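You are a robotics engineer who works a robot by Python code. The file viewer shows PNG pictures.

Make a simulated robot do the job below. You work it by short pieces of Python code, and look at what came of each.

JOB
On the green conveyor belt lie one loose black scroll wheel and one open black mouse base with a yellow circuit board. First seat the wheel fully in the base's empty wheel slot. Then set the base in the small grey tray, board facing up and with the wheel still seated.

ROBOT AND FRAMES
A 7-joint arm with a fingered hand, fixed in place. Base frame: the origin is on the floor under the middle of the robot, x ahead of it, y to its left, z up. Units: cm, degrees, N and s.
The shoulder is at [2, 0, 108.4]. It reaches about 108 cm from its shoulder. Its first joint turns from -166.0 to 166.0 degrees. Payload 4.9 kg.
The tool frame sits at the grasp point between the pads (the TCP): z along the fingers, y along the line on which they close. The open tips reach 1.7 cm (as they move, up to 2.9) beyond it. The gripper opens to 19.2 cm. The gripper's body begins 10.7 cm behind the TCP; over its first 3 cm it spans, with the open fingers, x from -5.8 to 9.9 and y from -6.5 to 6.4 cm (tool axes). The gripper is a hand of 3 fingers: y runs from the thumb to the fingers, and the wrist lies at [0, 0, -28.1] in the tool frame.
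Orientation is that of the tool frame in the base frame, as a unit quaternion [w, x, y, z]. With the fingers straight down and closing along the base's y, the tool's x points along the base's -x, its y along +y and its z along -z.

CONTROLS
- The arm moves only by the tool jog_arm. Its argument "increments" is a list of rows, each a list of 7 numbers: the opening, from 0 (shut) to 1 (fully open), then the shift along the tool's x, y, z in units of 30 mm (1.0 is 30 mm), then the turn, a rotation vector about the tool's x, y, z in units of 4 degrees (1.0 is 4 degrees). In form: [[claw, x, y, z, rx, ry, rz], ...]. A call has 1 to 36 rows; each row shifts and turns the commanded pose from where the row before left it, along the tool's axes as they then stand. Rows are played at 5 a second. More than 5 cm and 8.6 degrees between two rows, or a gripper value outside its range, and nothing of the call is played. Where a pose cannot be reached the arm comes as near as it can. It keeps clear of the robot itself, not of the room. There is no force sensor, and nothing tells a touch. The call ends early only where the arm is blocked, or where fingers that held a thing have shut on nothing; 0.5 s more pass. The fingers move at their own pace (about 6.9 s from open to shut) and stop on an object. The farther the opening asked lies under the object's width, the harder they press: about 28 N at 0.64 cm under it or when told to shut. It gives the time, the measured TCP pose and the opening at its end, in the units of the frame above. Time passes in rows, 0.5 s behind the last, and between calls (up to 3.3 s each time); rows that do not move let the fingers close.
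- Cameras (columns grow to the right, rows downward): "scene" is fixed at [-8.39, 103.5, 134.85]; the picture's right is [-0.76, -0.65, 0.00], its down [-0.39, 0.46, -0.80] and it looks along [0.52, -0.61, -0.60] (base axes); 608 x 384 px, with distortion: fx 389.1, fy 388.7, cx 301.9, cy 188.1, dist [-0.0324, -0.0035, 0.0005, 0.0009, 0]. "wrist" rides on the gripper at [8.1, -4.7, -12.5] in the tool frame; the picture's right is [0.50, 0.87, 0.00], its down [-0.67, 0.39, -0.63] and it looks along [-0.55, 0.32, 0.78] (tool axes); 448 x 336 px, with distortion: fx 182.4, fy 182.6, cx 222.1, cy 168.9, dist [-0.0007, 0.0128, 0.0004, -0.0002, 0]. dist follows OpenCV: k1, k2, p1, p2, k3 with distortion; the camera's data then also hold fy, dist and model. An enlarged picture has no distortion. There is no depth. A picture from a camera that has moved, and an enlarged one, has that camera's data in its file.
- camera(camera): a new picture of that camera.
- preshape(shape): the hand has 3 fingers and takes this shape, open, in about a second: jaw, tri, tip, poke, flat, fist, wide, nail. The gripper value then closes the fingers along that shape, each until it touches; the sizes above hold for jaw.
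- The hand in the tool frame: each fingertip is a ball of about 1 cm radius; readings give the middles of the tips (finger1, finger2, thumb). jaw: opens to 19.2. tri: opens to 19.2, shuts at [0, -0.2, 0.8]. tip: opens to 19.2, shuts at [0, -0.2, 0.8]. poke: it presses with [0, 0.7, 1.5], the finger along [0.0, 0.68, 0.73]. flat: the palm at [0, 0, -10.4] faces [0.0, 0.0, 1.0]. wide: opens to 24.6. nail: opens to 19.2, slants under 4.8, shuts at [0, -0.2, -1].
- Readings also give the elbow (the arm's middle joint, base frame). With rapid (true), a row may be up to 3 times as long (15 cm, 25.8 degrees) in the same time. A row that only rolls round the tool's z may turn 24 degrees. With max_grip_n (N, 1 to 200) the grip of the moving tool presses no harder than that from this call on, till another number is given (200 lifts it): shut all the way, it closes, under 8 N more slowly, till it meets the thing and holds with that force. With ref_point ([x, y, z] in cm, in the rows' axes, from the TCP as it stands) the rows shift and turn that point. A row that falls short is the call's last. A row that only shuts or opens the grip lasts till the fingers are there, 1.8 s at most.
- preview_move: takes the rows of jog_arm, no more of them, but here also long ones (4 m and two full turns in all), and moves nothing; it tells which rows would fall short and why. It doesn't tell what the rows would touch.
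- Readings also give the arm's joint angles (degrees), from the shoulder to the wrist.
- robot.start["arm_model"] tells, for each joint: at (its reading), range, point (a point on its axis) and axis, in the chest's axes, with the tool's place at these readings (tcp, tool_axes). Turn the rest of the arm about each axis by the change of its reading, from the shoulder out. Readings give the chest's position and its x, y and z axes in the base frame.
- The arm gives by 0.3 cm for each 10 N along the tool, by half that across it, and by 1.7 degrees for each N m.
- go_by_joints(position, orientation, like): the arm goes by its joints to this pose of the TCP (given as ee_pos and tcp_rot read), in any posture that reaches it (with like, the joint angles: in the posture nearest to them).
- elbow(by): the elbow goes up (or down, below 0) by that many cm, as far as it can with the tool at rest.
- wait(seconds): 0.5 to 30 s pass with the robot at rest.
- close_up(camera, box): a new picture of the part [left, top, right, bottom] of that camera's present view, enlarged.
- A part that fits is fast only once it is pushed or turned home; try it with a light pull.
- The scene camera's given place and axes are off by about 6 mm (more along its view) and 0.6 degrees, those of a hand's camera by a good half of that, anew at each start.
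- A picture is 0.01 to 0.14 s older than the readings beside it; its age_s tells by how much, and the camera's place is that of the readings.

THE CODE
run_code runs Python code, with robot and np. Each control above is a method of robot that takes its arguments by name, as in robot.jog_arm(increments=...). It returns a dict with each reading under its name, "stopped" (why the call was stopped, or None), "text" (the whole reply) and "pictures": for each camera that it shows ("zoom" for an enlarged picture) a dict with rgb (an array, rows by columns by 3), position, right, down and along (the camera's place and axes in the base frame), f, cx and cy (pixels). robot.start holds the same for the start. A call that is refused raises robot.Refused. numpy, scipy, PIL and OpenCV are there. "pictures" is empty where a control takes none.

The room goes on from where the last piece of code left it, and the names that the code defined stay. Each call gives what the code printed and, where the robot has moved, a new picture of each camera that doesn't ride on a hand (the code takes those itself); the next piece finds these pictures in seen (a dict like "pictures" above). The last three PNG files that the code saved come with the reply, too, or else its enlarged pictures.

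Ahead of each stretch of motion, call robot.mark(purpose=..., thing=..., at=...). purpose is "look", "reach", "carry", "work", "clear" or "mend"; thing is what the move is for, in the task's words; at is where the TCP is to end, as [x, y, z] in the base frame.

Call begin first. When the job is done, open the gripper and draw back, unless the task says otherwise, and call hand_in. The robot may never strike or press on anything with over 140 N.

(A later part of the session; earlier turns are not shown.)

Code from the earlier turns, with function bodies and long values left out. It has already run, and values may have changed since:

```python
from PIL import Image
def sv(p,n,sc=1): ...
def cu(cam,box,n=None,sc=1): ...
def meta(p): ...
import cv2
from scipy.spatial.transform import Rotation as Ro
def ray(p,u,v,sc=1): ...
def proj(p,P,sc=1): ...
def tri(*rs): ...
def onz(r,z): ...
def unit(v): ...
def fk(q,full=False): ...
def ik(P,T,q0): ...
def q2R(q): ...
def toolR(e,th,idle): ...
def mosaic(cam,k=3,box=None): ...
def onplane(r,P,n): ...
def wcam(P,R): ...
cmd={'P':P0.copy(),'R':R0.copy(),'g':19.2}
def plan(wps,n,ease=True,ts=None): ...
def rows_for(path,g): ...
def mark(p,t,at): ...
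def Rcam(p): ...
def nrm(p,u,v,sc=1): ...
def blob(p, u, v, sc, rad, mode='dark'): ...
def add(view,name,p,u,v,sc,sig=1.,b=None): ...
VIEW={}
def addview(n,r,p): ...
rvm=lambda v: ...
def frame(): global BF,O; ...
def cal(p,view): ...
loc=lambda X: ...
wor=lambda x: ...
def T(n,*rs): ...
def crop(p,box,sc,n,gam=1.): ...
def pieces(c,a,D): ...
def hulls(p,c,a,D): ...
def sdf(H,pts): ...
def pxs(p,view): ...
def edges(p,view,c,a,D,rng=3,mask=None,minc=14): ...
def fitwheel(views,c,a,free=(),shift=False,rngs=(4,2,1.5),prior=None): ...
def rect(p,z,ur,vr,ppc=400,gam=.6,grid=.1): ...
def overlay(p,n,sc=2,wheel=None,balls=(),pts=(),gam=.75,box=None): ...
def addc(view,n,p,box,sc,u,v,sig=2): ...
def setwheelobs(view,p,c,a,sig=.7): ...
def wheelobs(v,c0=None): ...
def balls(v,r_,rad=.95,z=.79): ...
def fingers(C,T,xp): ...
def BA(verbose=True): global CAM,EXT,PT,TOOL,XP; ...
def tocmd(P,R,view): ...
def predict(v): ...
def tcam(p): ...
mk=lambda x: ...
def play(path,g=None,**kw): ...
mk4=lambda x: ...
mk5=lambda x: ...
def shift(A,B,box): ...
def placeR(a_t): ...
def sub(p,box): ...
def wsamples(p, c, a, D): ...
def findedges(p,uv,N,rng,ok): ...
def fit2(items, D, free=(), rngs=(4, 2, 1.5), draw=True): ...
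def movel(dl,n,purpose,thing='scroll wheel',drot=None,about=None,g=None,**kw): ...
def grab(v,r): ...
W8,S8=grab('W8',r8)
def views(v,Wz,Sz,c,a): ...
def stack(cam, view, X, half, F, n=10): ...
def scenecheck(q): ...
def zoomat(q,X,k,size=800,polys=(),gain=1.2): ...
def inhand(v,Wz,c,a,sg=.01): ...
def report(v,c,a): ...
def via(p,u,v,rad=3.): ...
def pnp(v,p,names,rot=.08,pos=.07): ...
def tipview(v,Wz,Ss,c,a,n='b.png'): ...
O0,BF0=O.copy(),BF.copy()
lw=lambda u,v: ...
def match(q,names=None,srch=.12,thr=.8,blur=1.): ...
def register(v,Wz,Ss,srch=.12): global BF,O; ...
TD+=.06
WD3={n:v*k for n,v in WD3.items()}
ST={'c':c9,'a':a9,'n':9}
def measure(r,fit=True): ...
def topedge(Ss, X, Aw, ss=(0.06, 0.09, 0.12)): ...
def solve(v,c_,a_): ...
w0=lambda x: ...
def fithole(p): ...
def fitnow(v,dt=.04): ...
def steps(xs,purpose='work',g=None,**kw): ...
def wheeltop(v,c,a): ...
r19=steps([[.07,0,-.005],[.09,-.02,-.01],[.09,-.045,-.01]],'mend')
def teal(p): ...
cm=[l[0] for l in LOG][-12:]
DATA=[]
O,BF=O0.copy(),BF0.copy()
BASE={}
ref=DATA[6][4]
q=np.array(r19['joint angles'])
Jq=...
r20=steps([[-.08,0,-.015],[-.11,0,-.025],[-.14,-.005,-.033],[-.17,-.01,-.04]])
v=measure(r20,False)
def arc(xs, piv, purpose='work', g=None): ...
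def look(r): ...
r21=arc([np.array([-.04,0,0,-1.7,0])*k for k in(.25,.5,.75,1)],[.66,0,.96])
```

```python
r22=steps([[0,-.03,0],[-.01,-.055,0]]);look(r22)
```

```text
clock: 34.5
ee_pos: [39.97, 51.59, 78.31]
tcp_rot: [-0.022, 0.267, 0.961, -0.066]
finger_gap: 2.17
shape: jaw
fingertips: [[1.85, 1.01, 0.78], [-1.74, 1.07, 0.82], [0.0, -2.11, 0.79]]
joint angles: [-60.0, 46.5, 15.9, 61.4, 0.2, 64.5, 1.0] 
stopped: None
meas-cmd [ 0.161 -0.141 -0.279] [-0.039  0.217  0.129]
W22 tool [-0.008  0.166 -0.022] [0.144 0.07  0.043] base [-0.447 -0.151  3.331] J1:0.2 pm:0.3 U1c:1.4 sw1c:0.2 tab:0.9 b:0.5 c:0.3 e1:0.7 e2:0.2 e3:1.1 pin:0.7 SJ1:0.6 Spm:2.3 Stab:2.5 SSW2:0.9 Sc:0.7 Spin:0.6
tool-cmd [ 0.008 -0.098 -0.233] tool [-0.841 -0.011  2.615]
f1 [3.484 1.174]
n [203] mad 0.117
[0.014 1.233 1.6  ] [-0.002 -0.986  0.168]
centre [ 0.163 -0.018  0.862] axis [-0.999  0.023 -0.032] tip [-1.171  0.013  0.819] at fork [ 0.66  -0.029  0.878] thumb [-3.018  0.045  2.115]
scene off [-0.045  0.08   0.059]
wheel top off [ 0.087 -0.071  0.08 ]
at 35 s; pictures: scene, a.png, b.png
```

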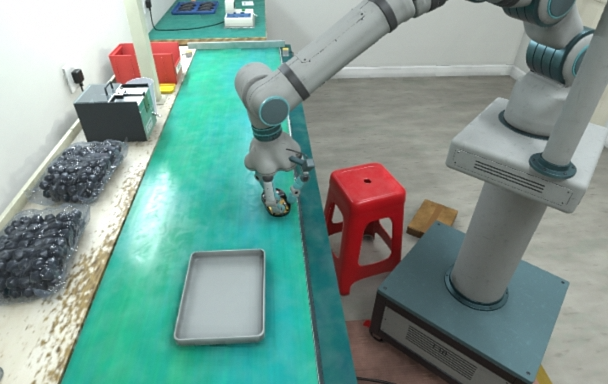

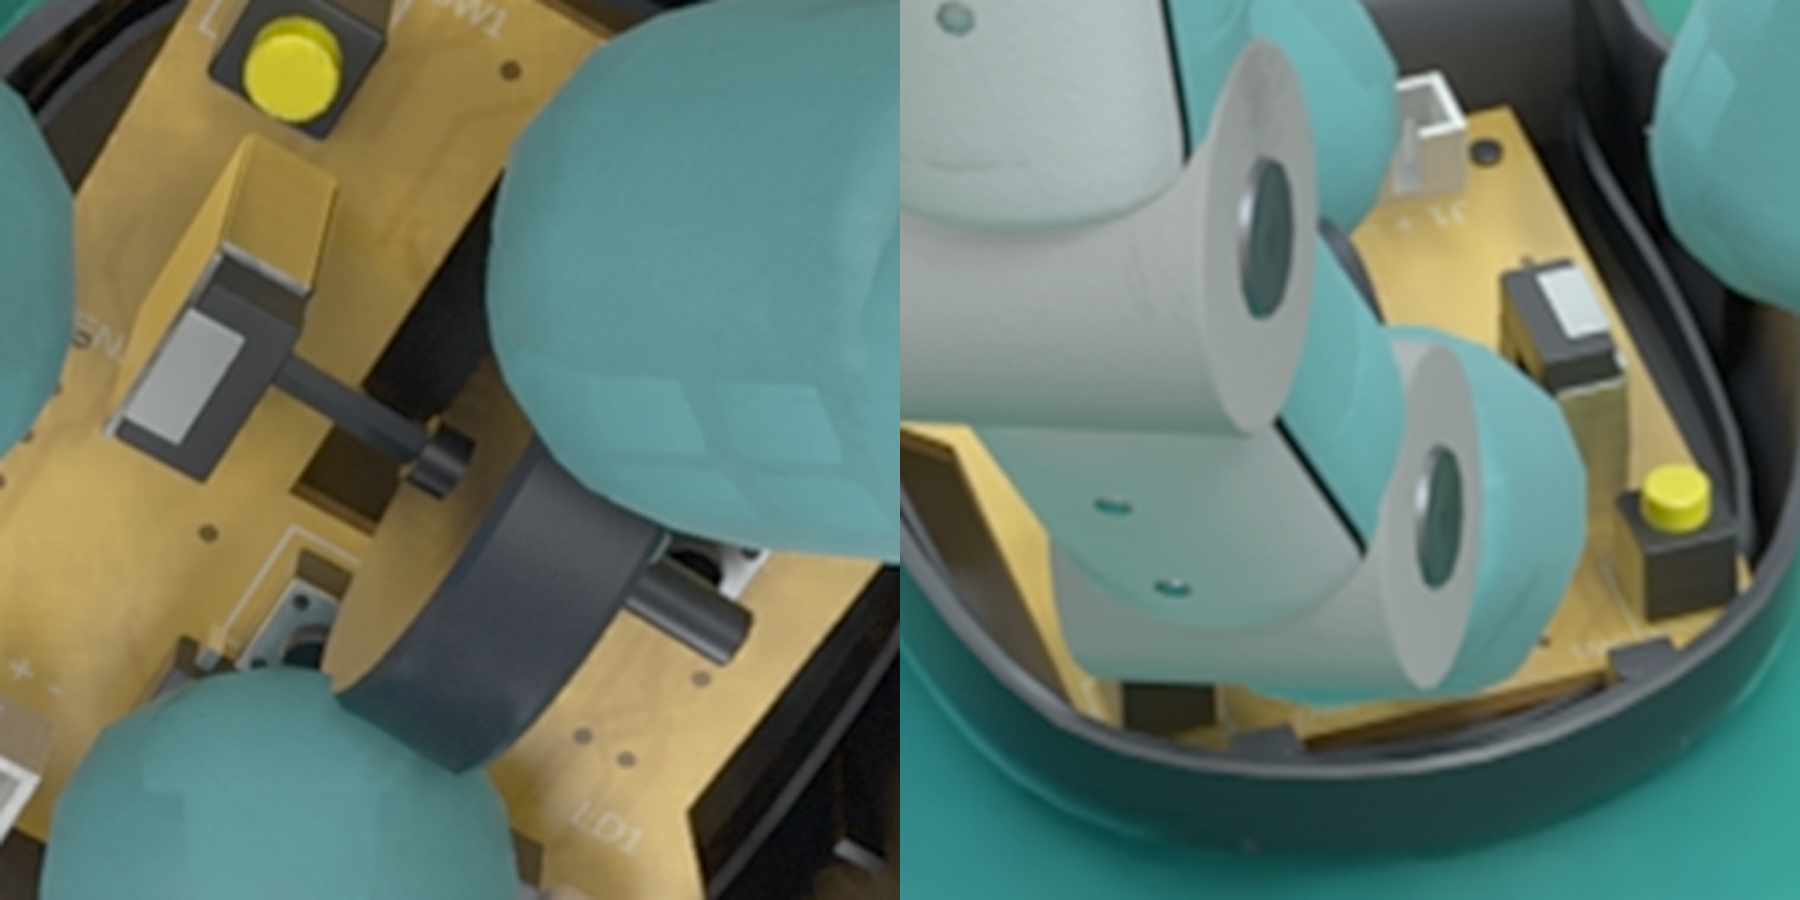

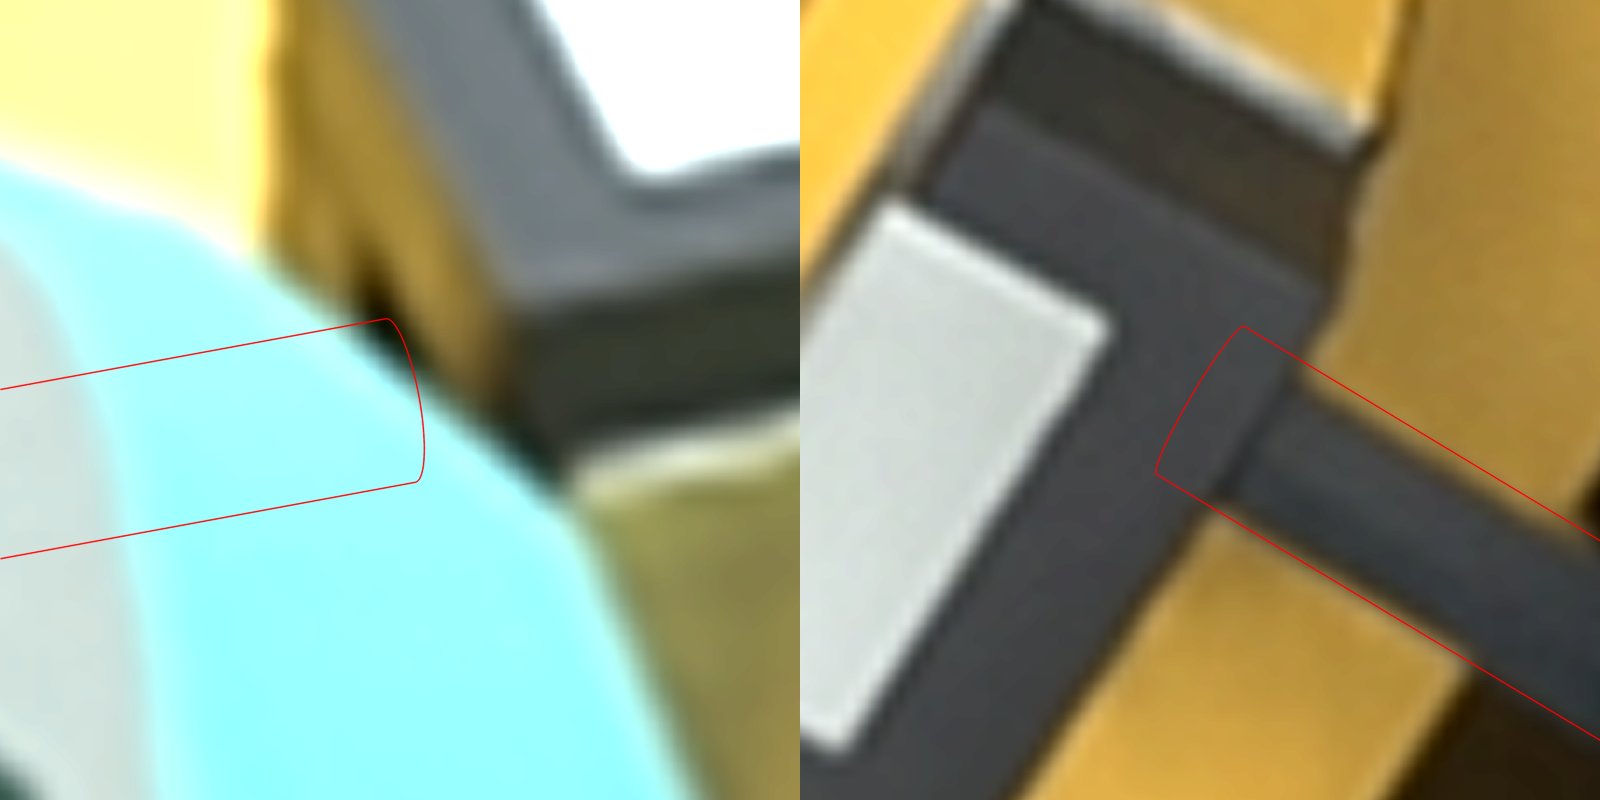

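```python
r23=steps([[-.02,0,.01],[-.06,0,.01],[-.11,0,.005],[-.15,0,0]]);look(r23)
```

```text
clock: 35.6
ee_pos: [39.86, 51.59, 78.3]
tcp_rot: [-0.022, 0.267, 0.961, -0.066]
finger_gap: 2.28
shape: jaw
fingertips: [[1.8, 0.99, 0.85], [-1.84, 1.0, 0.73], [0.0, -2.11, 0.79]]
joint angles: [-60.0, 46.1, 16.0, 61.8, 0.2, 64.3, 1.0] 
stopped: None
meas-cmd [ 0.125 -0.01  -0.289] [-0.039  0.217  0.129]
W23 tool [-0.062  0.014 -0.037] [ 0.036  0.026 -0.057] base [-0.525 -0.206  3.393] J1:0.6 pm:0.1 LD1:1.6 U1c:1.2 sw1c:0.5 tab:0.4 a3:2.0 b:0.3 c:0.7 e1:0.6 e2:0.6 e3:2.0 pin:0.8 Stab:0.8 Spin:0.9
tool-cmd [-0.007 -0.124 -0.236] tool [-0.926  0.014  2.612]
f1 [6.07 0.41]
n [192] mad 0.116
[-0.016  1.247  1.603] [ 0.014 -0.987  0.158]
centre [ 0.092 -0.023  0.855] axis [-0.999  0.041 -0.023] tip [-1.242  0.031  0.824] at fork [ 0.66  -0.046  0.868] thumb [-3.103  0.073  2.112]
scene off [-0.064 -0.073 -0.08 ]
wheel top off [-0.003 -0.123  0.061]
at 36 s; pictures: scene, a.png, b.png
```

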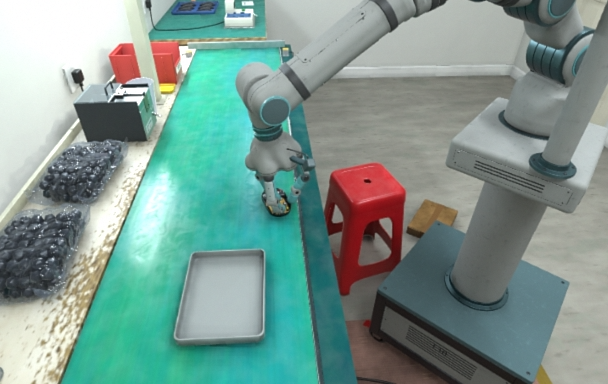

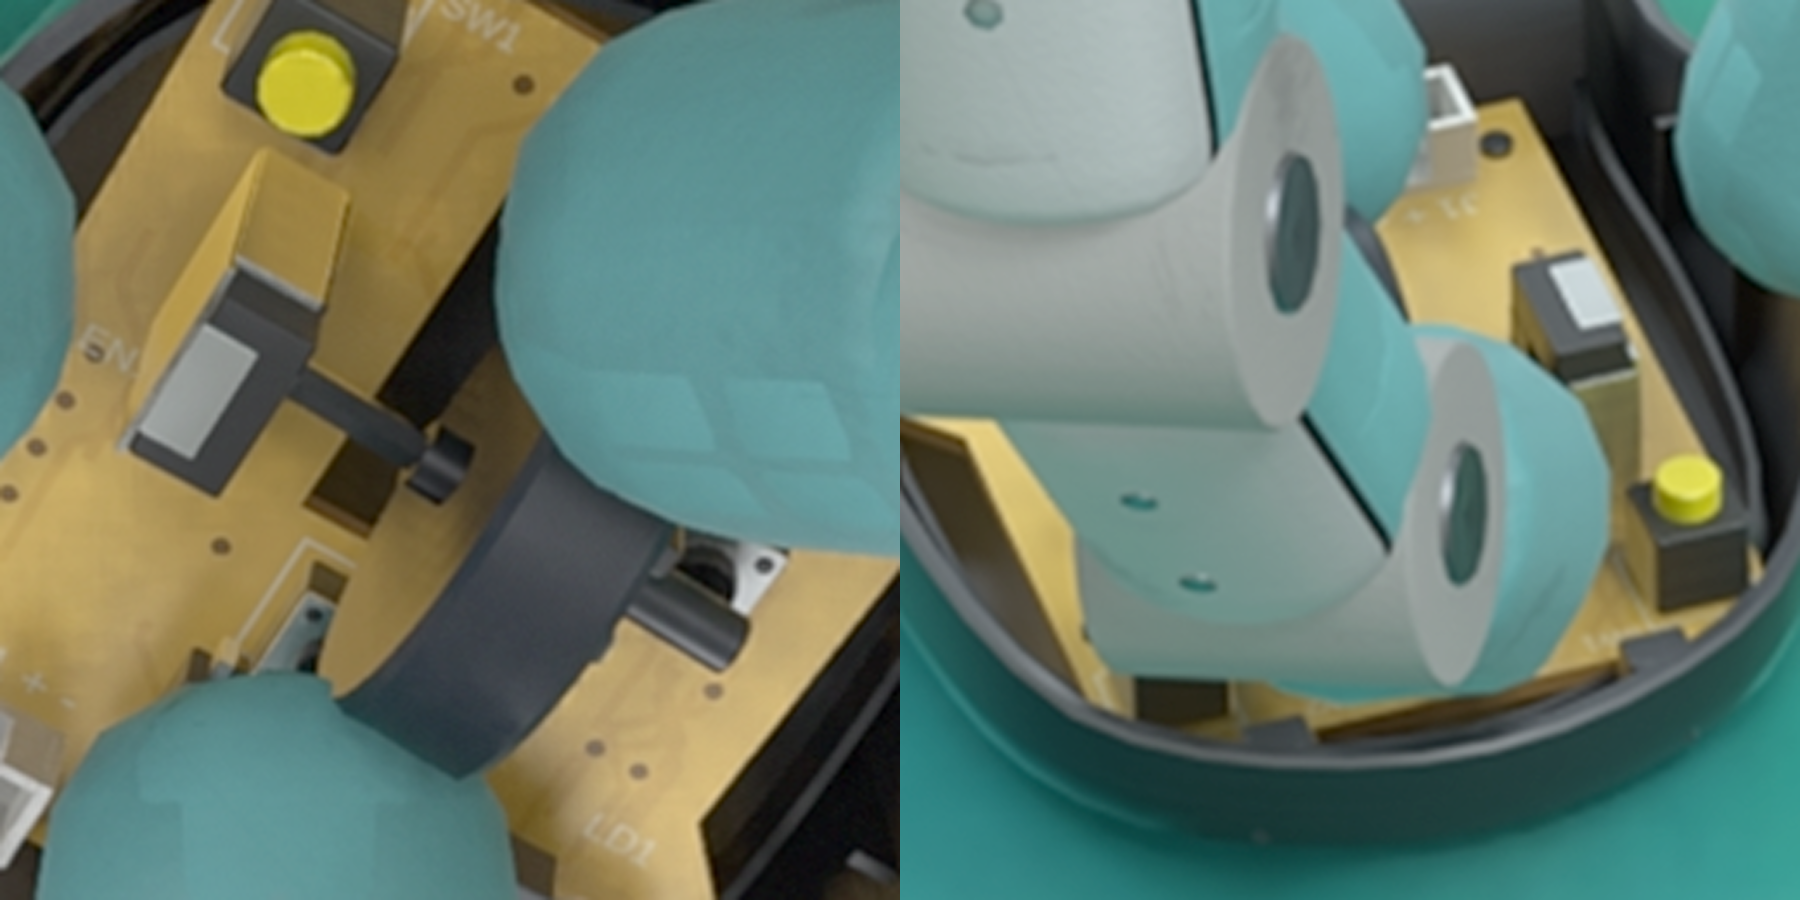

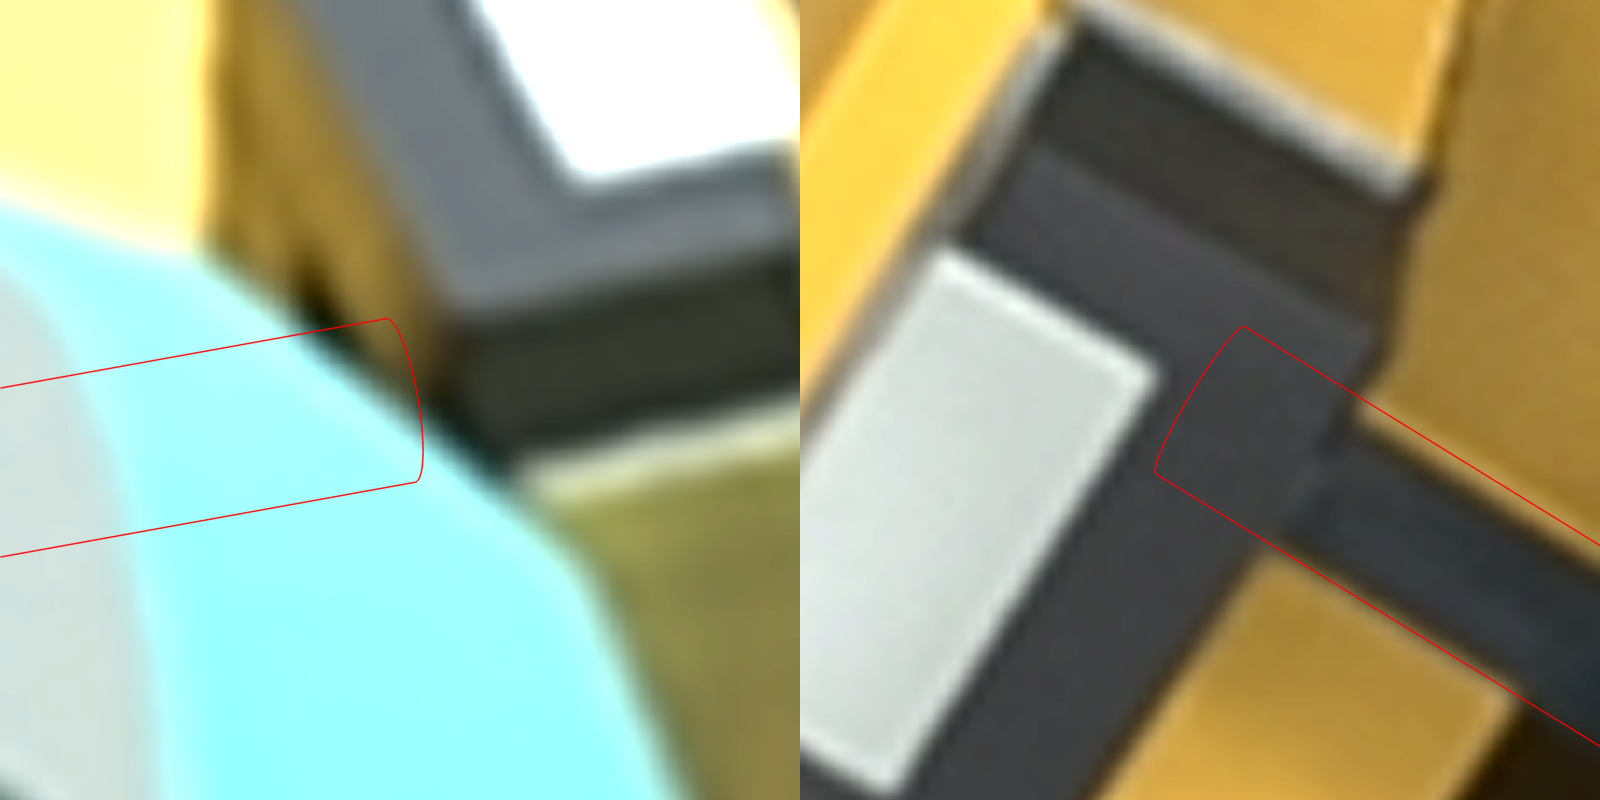

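```python
r24=arc([[-.02,0,0,0,.9],[-.05,0,0,0,1.7],[-.09,0,0,0,2.2],[-.13,0,0,0,2.4]],[-.3,0,.86]);look(r24)
```

```text
clock: 36.5
ee_pos: [39.72, 51.29, 78.25]
tcp_rot: [-0.019, 0.251, 0.966, -0.065]
finger_gap: 2.21
shape: jaw
fingertips: [[1.8, 0.99, 0.85], [-1.75, 1.01, 0.75], [0.0, -2.11, 0.79]]
joint angles: [-60.0, 45.7, 16.2, 62.2, 0.0, 63.9, -0.9] 
stopped: None
meas-cmd [ 0.026 -0.184 -0.339] [ 0.054 -0.035 -0.336]
W24 tool [ 0.008 -0.005  0.061] [-0.049 -0.025 -0.038] base [-0.629 -0.184  4.157] J1:0.6 LD1:1.9 U1c:1.3 sw1c:0.3 tab:0.6 b:0.2 c:0.2 e1:0.7 e2:0.5 e3:0.5 pin:0.1 SJ1:0.4 Spm:2.8 Stab:1.6 SSW2:2.3 Sd:1.8 Se3:0.4 Spin:0.6
tool-cmd [ 0.017 -0.122 -0.231] tool [-0.928 -0.025  2.617]
f1 [6.486 1.99 ]
n [198] mad 0.106
[-0.011  1.246  1.647] [ 0.034 -0.99   0.139]
centre [ 0.092 -0.031  0.82 ] axis [-0.999  0.038 -0.008] tip [-1.242  0.019  0.809] at fork [ 0.66  -0.053  0.825] thumb [-3.103 -0.015  2.107]
scene off [-0.007 -0.026 -0.048]
wheel top off [-0.132 -0.003 -0.102]
at 37 s; pictures: scene, a.png, b.png
```

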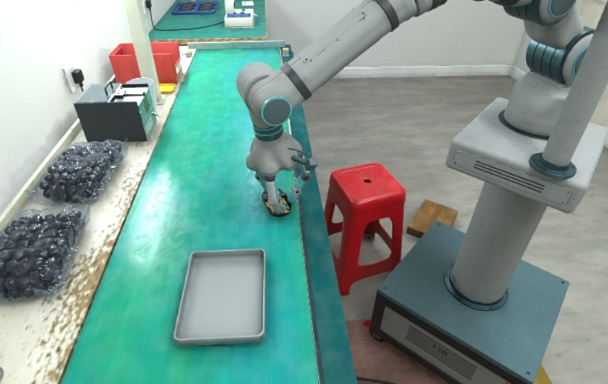

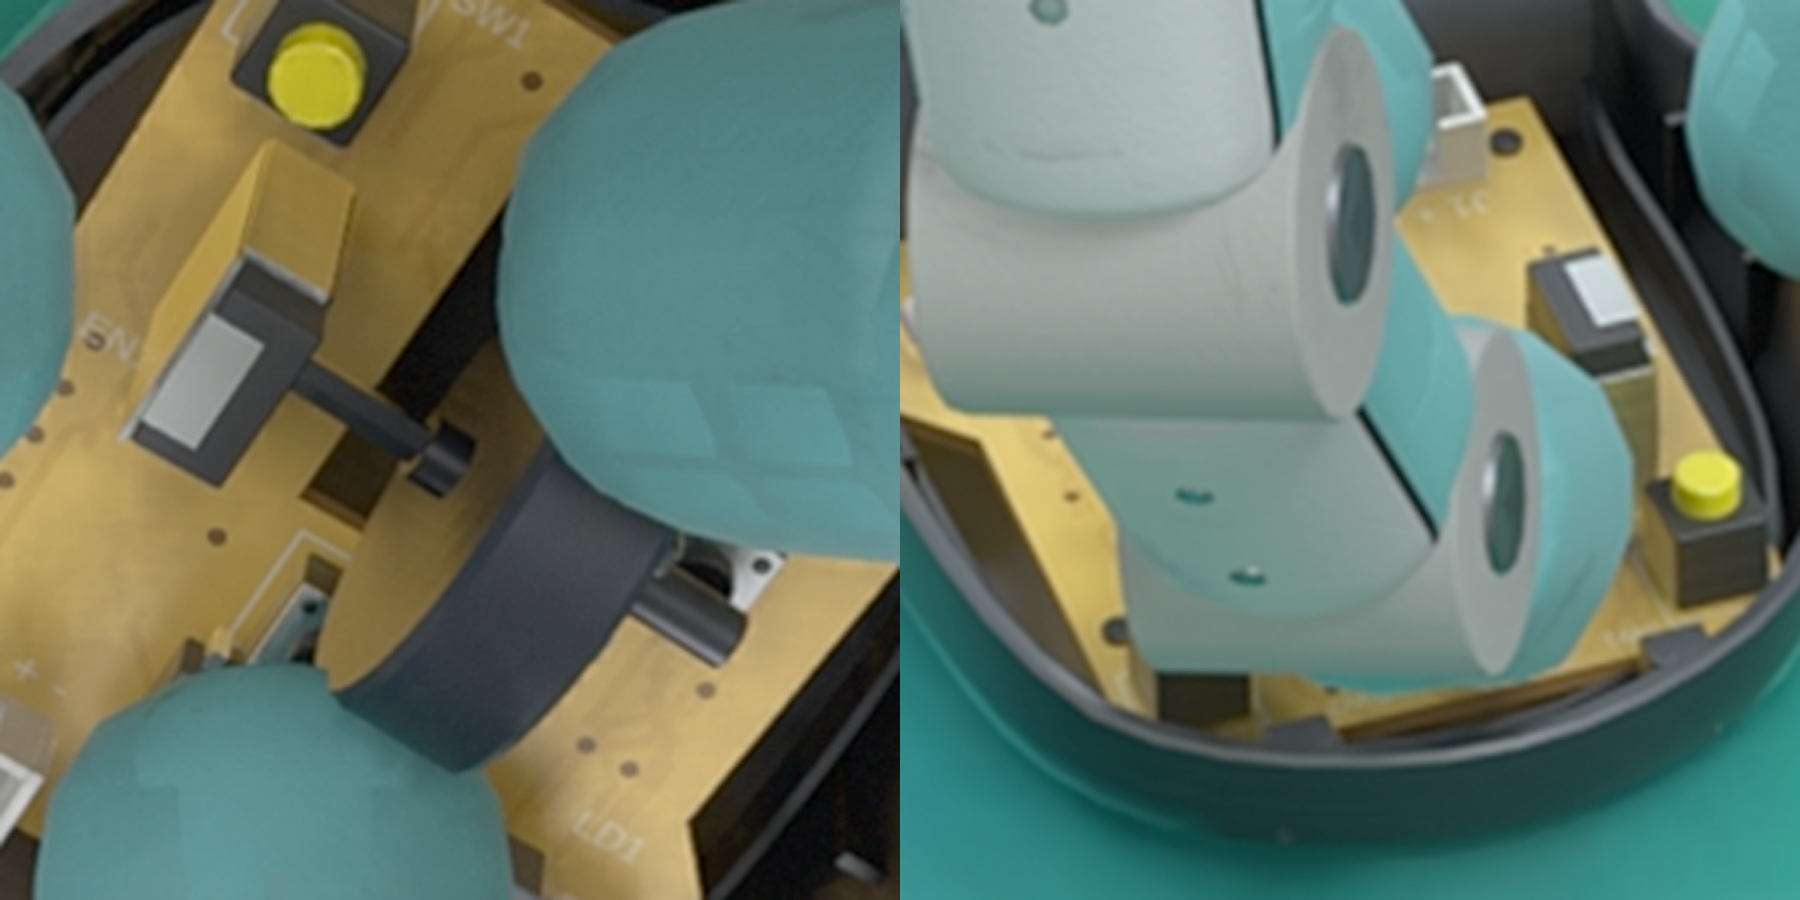

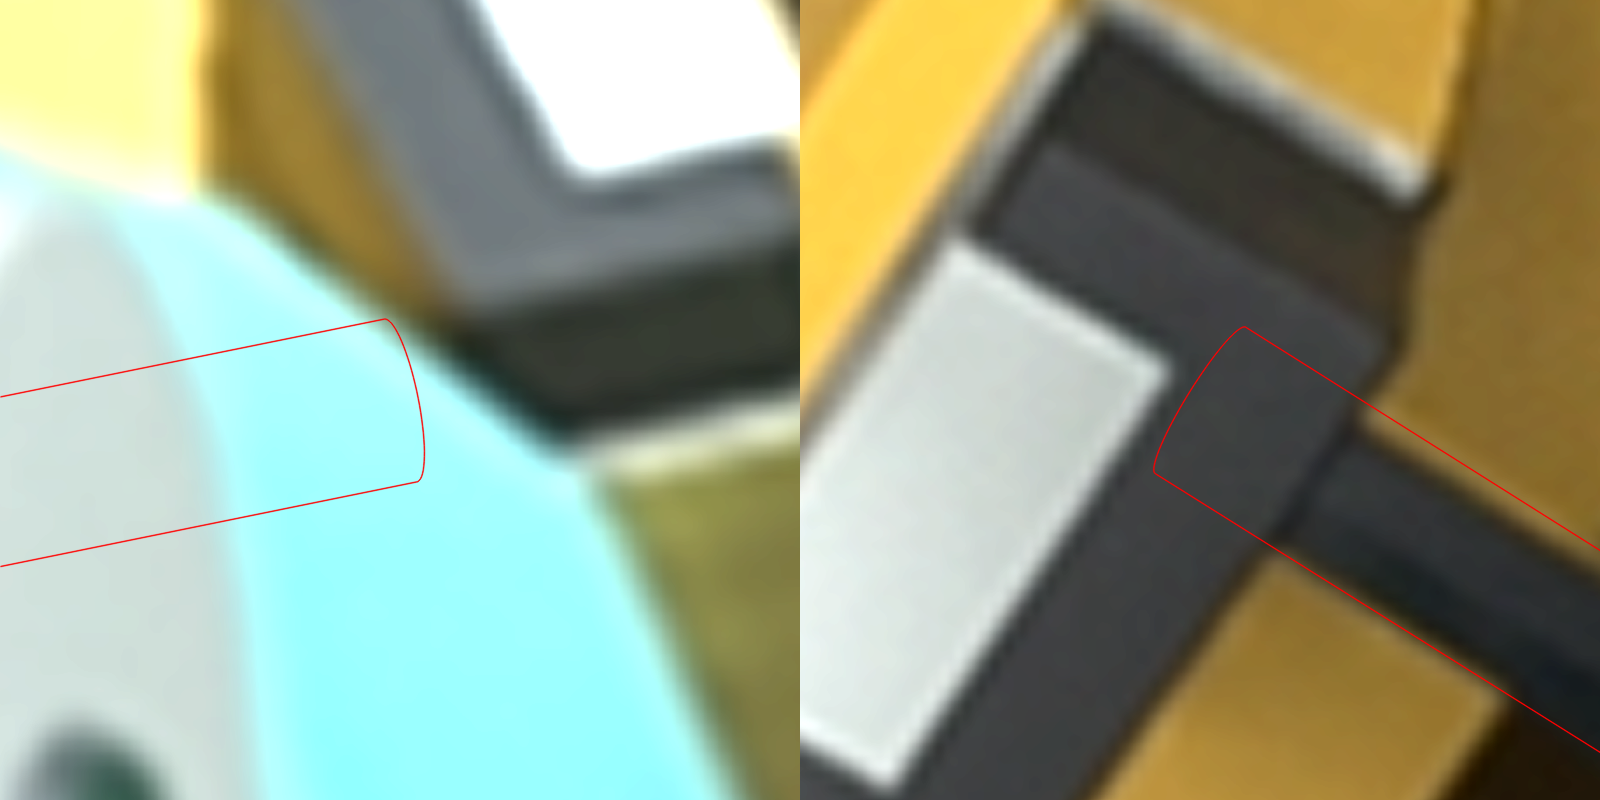

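```python
r25=steps([[0,0,.02],[-.02,0,.035],[-.06,0,.035],[-.1,0,.035]]);look(r25)
Image.fromarray(np.hstack([cv2.resize((255*(ST[v][0]['rgb'][240:425,400:585]/255.)**.5).astype('uint8'),(600,600),interpolation=cv2.INTER_CUBIC) for v in('W22','W24','W25')])).save('b.png')
```

```text
clock: 37.8
ee_pos: [39.77, 51.32, 78.36]
tcp_rot: [-0.019, 0.251, 0.966, -0.065]
finger_gap: 2.33
shape: jaw
fingertips: [[1.84, 1.03, 0.71], [-1.82, 0.96, 0.66], [0.0, -2.11, 0.79]]
joint angles: [-60.1, 45.3, 16.4, 62.7, 0.0, 63.7, -0.8] 
stopped: None
meas-cmd [ 0.125 -0.067 -0.264] [ 0.054 -0.035 -0.336]
W25 tool [-0.083  0.043 -0.02 ] [ 0.036 -0.012 -0.027] base [-0.896 -0.215  6.237] J1:1.2 LD1:0.9 U1c:1.2 sw1c:0.4 tab:2.7 b:0.6 c:1.0 e1:1.0 e2:0.6 pin:0.6 SJ1:0.2 Stab:2.5 SSW2:2.8 Sd:0.5 Se2:1.3 Se3:0.4 Spin:1.4
tool-cmd [-0.09  -0.099 -0.265] tool [-0.862  0.037  2.618]
f1 [0.392 0.078]
n [202] mad 0.14
[-0.047  1.208  1.549] [-0.033 -0.985  0.168]
centre [ 0.128 -0.041  0.922] axis [-0.999  0.007 -0.036] tip [-1.206 -0.031  0.874] at fork [ 0.66  -0.045  0.941] thumb [-3.036  0.127  2.112]
scene off [-0.048 -0.064 -0.087]
wheel top off [-0.088 -0.036  0.121]
at 38 s; pictures: scene, a.png, b.png
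```

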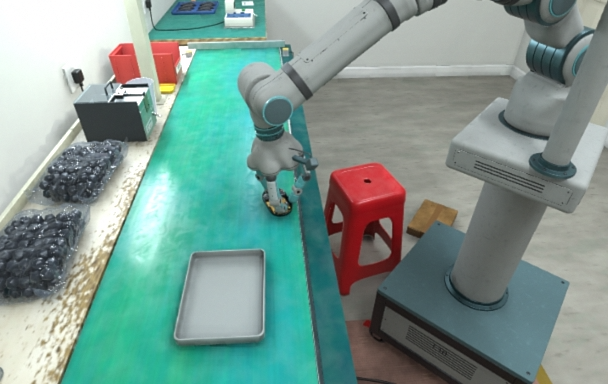

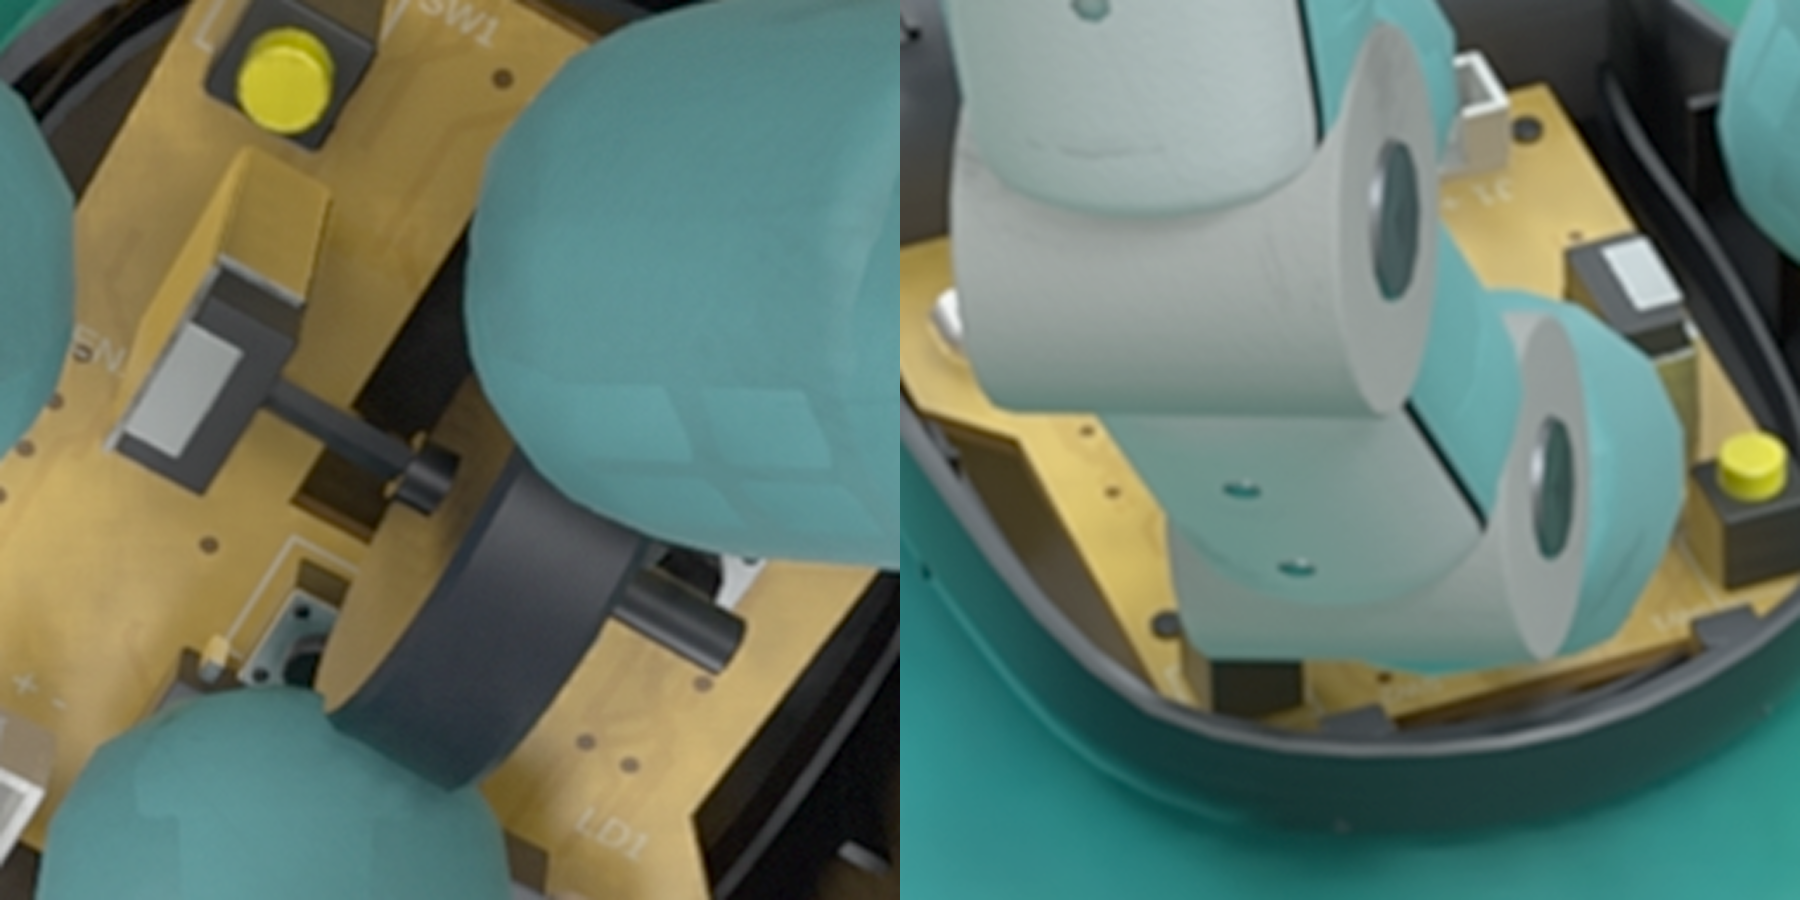

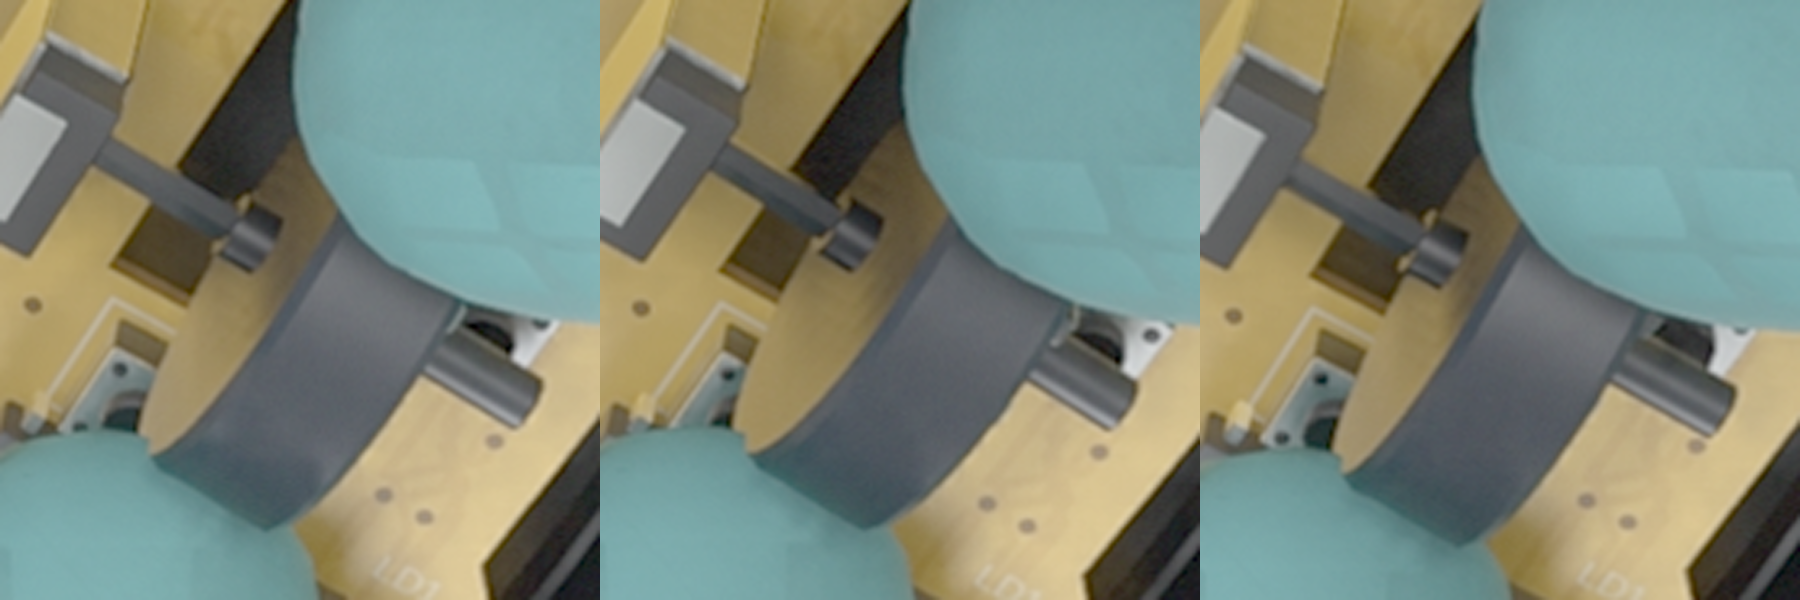

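```python
def tealw(p):
    q=dict(p);t=teal(p);q['rgb']=np.dstack([t*255]*3);return q
A8=tealw(W8)
for n in range(8,26):
    Wz=ST['W%d'%n][0];B_=tealw(Wz);o=[]
    for ref_,im,b in((W8,Wz,[175,215,245,275]),(W8,Wz,[655,170,740,230]),(A8,B_,[370,365,440,400])):
        try:o.append(shift(ref_,im,b))
        except: o.append(None)
    print(n,*o)
Sz=stack('scene','S',wor([-1.5,-.5,1.2]),230,5856.,6);Pt,Rt=TOOL['W25']
overlay(Sz,'a.png',3,(Pt+Rt@ST['c'],Rt@ST['a']),balls('W25',2.09),gam=.55)
overlay(cal(ST['W25'][0],'W25'),'b.png',2,None,gam=.55)
```

```text
8 [0. 0.] [0. 0.] [0. 0.]
9 [-0.032 -0.012] [-4.242 -1.943] [ 4.373 -1.798]
10 [-0.001 -0.01 ] [-2.289  0.325] [ 3.705 -0.838]
11 [ 0.03  -0.002] [ 0.355 -0.502] [ 5.611 -0.653]
12 [0.014 0.017] [ 2.914 -0.773] [ 8.047 -0.807]
13 [ 0.015 -0.007] [-3.894 -1.17 ] [ 6.142 -0.725]
14 [0.006 0.008] [-2.551 -1.346] [ 4.747 -0.977]
15 [-0.019  0.009] [-1.488 -1.876] [ 3.012 -0.736]
16 [ 0.008 -0.026] [3.118 2.3  ] [ 6.794 -0.59 ]
17 [ 0.007 -0.002] [ 2.17  -0.163] [ 5.438 -1.743]
18 [ 0.007 -0.02 ] [ 0.208 -0.627] [ 4.168 -1.532]
19 [ 0.008 -0.009] [-4.443 -1.924] [ 3.178 -0.691]
20 [ 0.01  -0.035] [-3.096 -0.629] [6.036 0.5  ]
21 [0.051 0.018] [-1.037 -0.591] [ 5.918 -1.024]
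22 [ 0.059 -0.002] [-0.746 -0.745] [ 6.703 -1.258]
23 [ 0.035 -0.022] [ 1.809 -1.537] [ 5.59  -0.161]
24 [ 0.051 -0.009] [2.218 0.07 ] [ 4.399 -2.474]
25 [ 0.072 -0.027] [-3.876 -1.844] [3.656 4.366]
at 38 s; pictures: a.png, b.png
```

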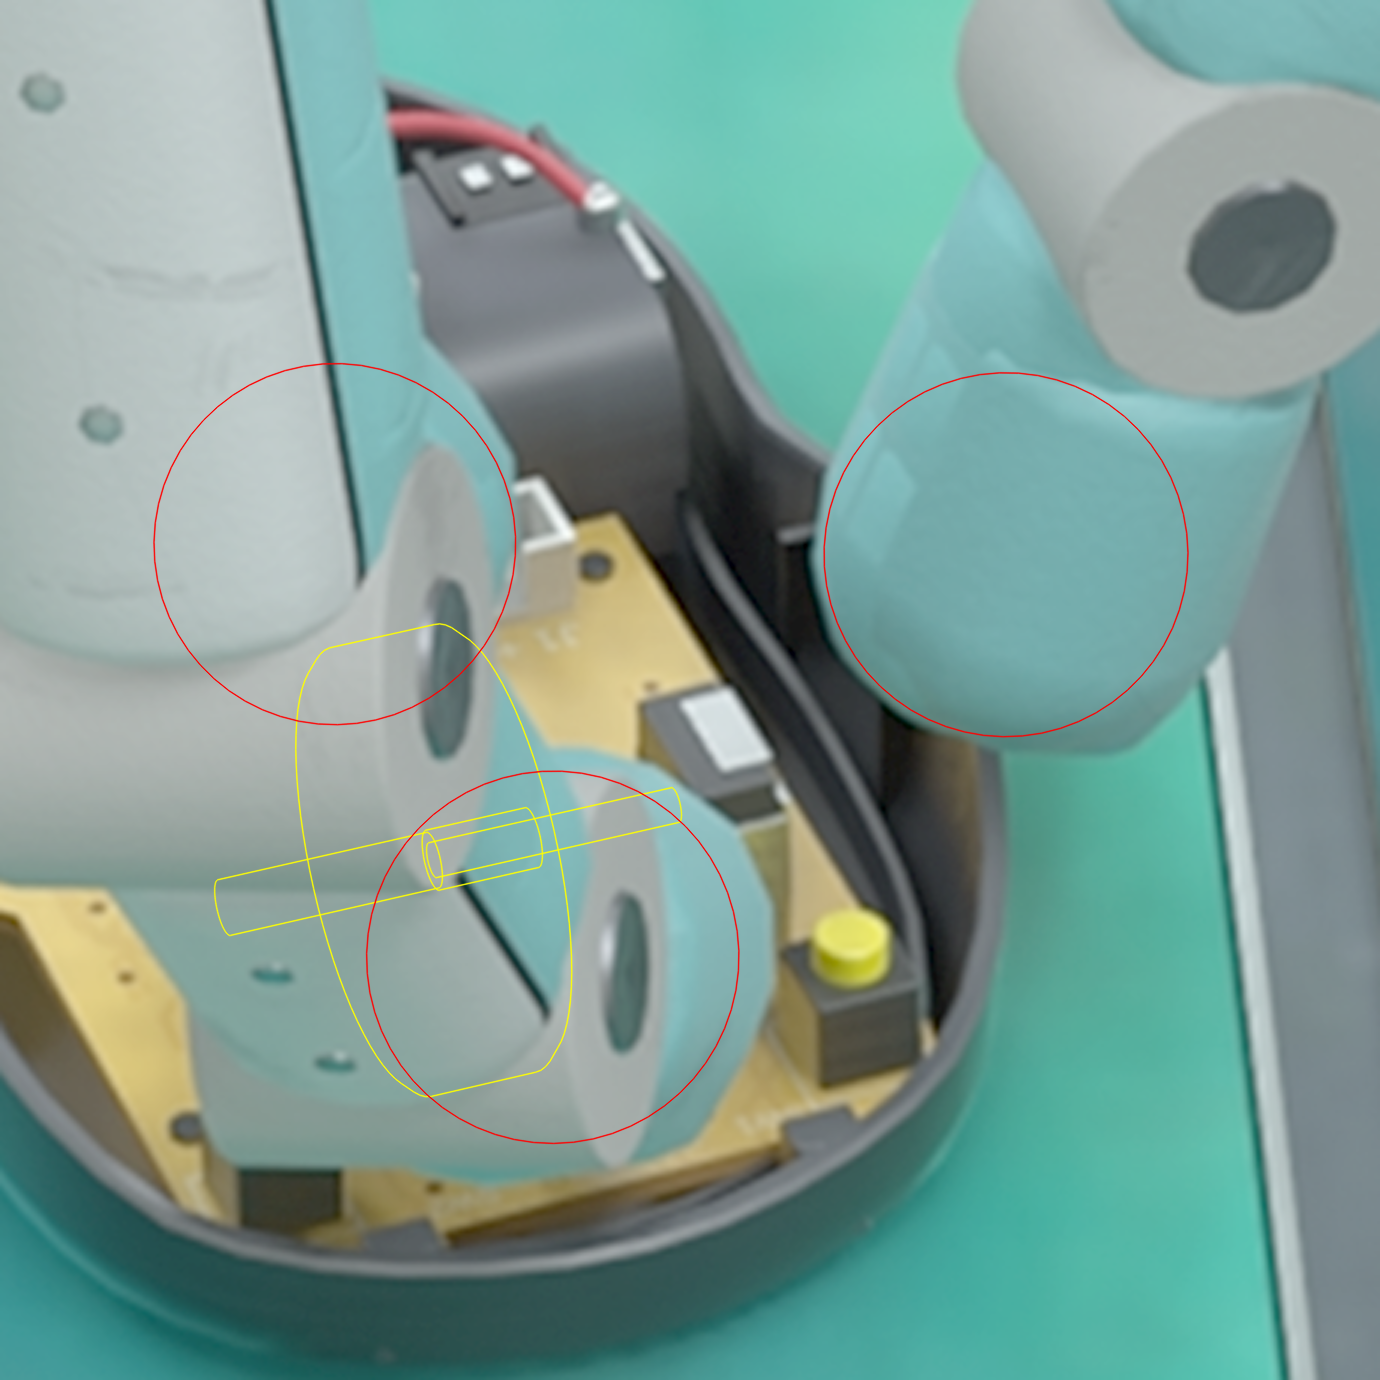

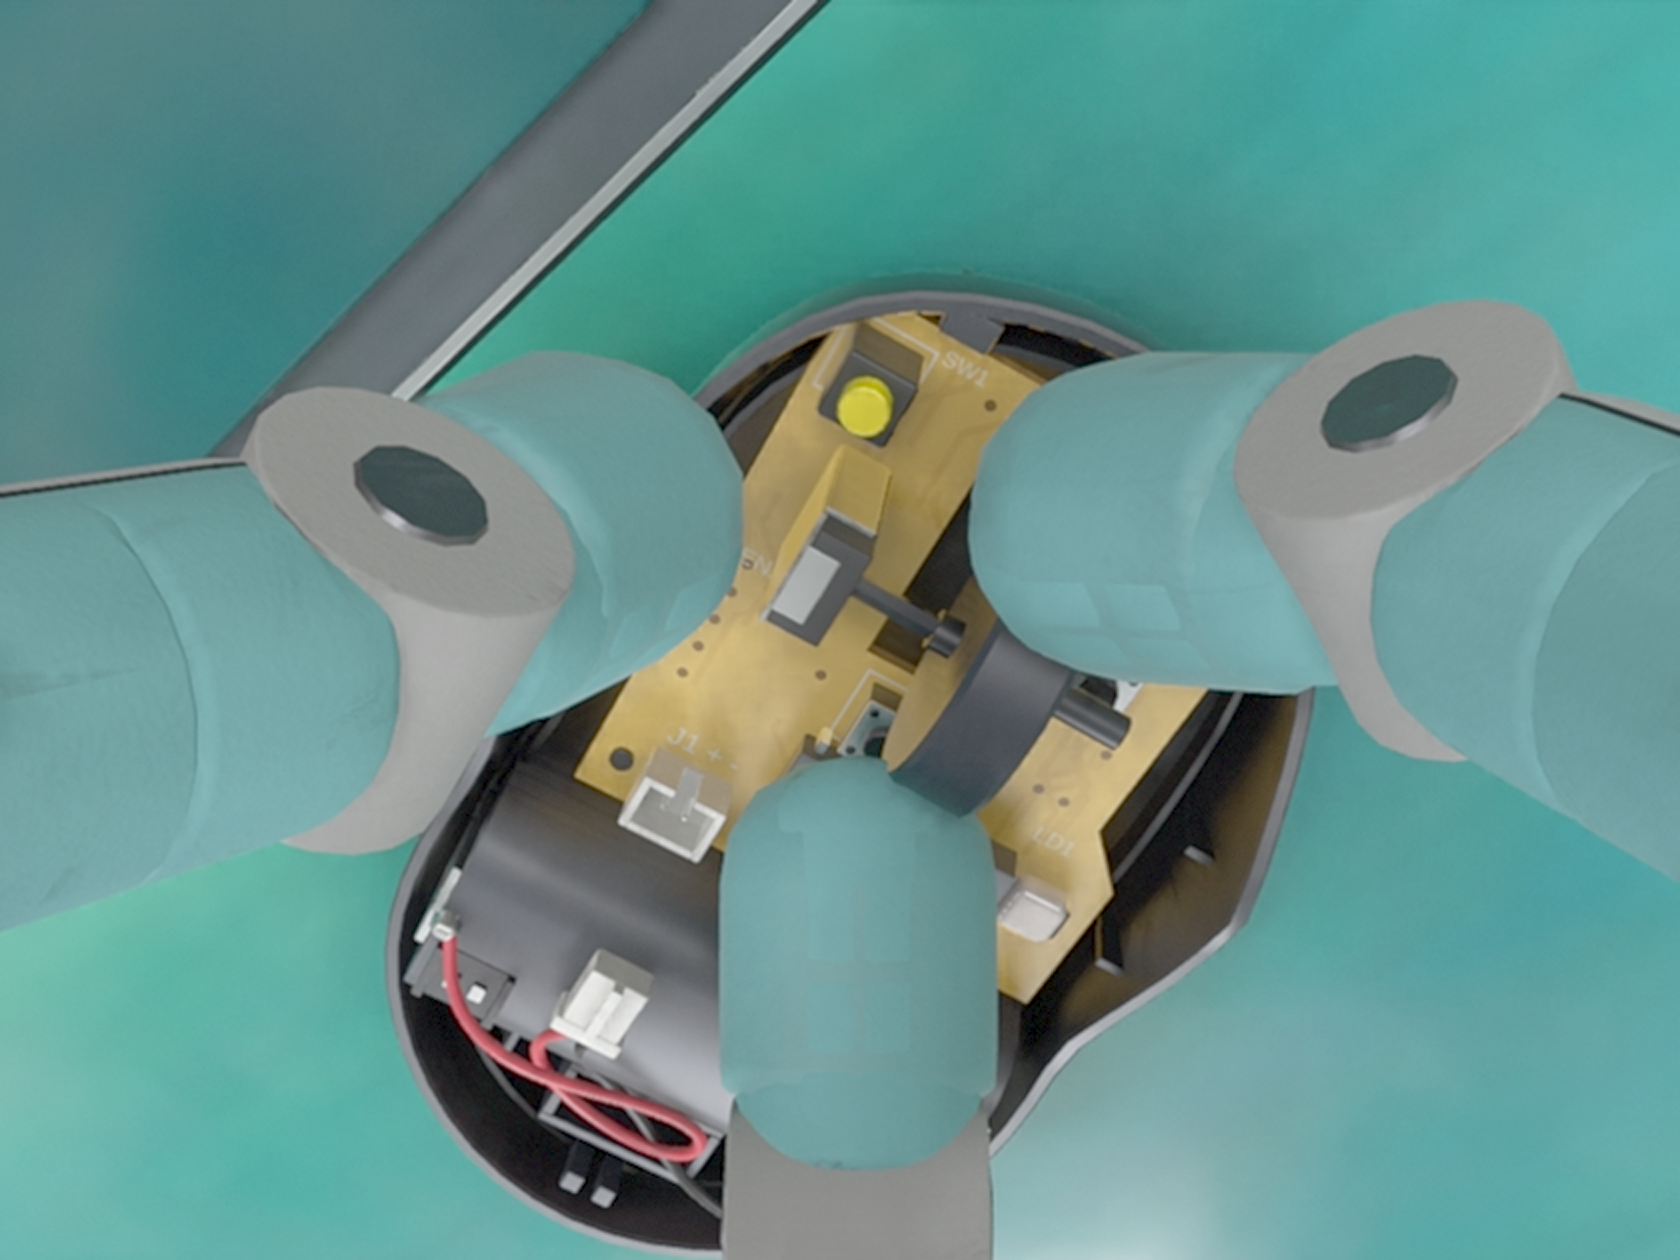

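```python
def setbase(v):
    global O,BF
    O,BF=BASE[v]
for n in range(10,26):
    v='W%d'%n;setbase(v);Wz=ST[v][0]
    with contextlib.redirect_stdout(io.StringIO()):
        ps,_=fit2([(tcam(Wz),np.array([-.01,1.235,1.59]),unit([0,-.986,.168]),None)],WD3,rngs=(6,4,3,2,1.5),draw=(n==25))
    c,a=ps[0];Pt,Rt=TOOL[v];C=loc(Pt+Rt@c);A=BF.T@Rt@a
    print(n,'dt %.3f'%(np.linalg.norm(c+a*WD3['L1']-EXT[0])-TD),c,a,'tip',C+A*1.335,'fork',(C+A*(.66-C[0])/A[0])[1:])
```

```text
10 dt 0.089 [-0.044  1.242  1.646] [ 0.003 -0.988  0.153] tip [-1.13  -0.002  1.315] fork [0.019 1.295]
11 dt 0.048 [-0.02   1.239  1.604] [ 0.003 -0.987  0.158] tip [-1.194  0.005  0.913] fork [0.038 0.911]
12 dt 0.151 [-0.007  1.325  1.617] [ 0.008 -0.975  0.224] tip [-1.157 -0.02   0.711] fork [-0.009  0.822]
13 dt 0.102 [-0.021  1.237  1.623] [-0.016 -0.983  0.181] tip [-1.199 -0.024  0.875] fork [0.016 0.906]
14 dt 0.106 [-0.033  1.238  1.648] [-0.007 -0.986  0.166] tip [-1.178 -0.049  0.865] fork [-0.066  0.869]
15 dt 0.059 [-0.032  1.218  1.62 ] [ 0.009 -0.987  0.159] tip [-1.183 -0.008  0.873] fork [-0.054  0.863]
16 dt 0.145 [-0.049  1.31   1.671] [ 0.023 -0.984  0.175] tip [-1.152  0.066  0.781] fork [-0.011  0.801]
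17 dt 0.110 [-0.023  1.286  1.635] [ 0.025 -0.982  0.188] tip [-1.169  0.028  0.76 ] fork [-0.058  0.804]
18 dt 0.096 [-0.029  1.254  1.644] [ 0.021 -0.985  0.172] tip [-1.185  0.039  0.857] fork [-0.015  0.875]
19 dt 0.094 [-0.034  1.214  1.633] [-0.008 -0.985  0.172] tip [-1.183  0.015  0.882] fork [0.002 0.898]
Traceback (most recent call last):
  File "code56", line 6, in <module>
    v='W%d'%n;setbase(v);Wz=ST[v][0]
              ~~~~~~~^^^
  File "code56", line 4, in setbase
    O,BF=BASE[v]
         ~~~~^^^
KeyError: 'W20'
at 38 s; pictures: none, as the robot has not moved
```

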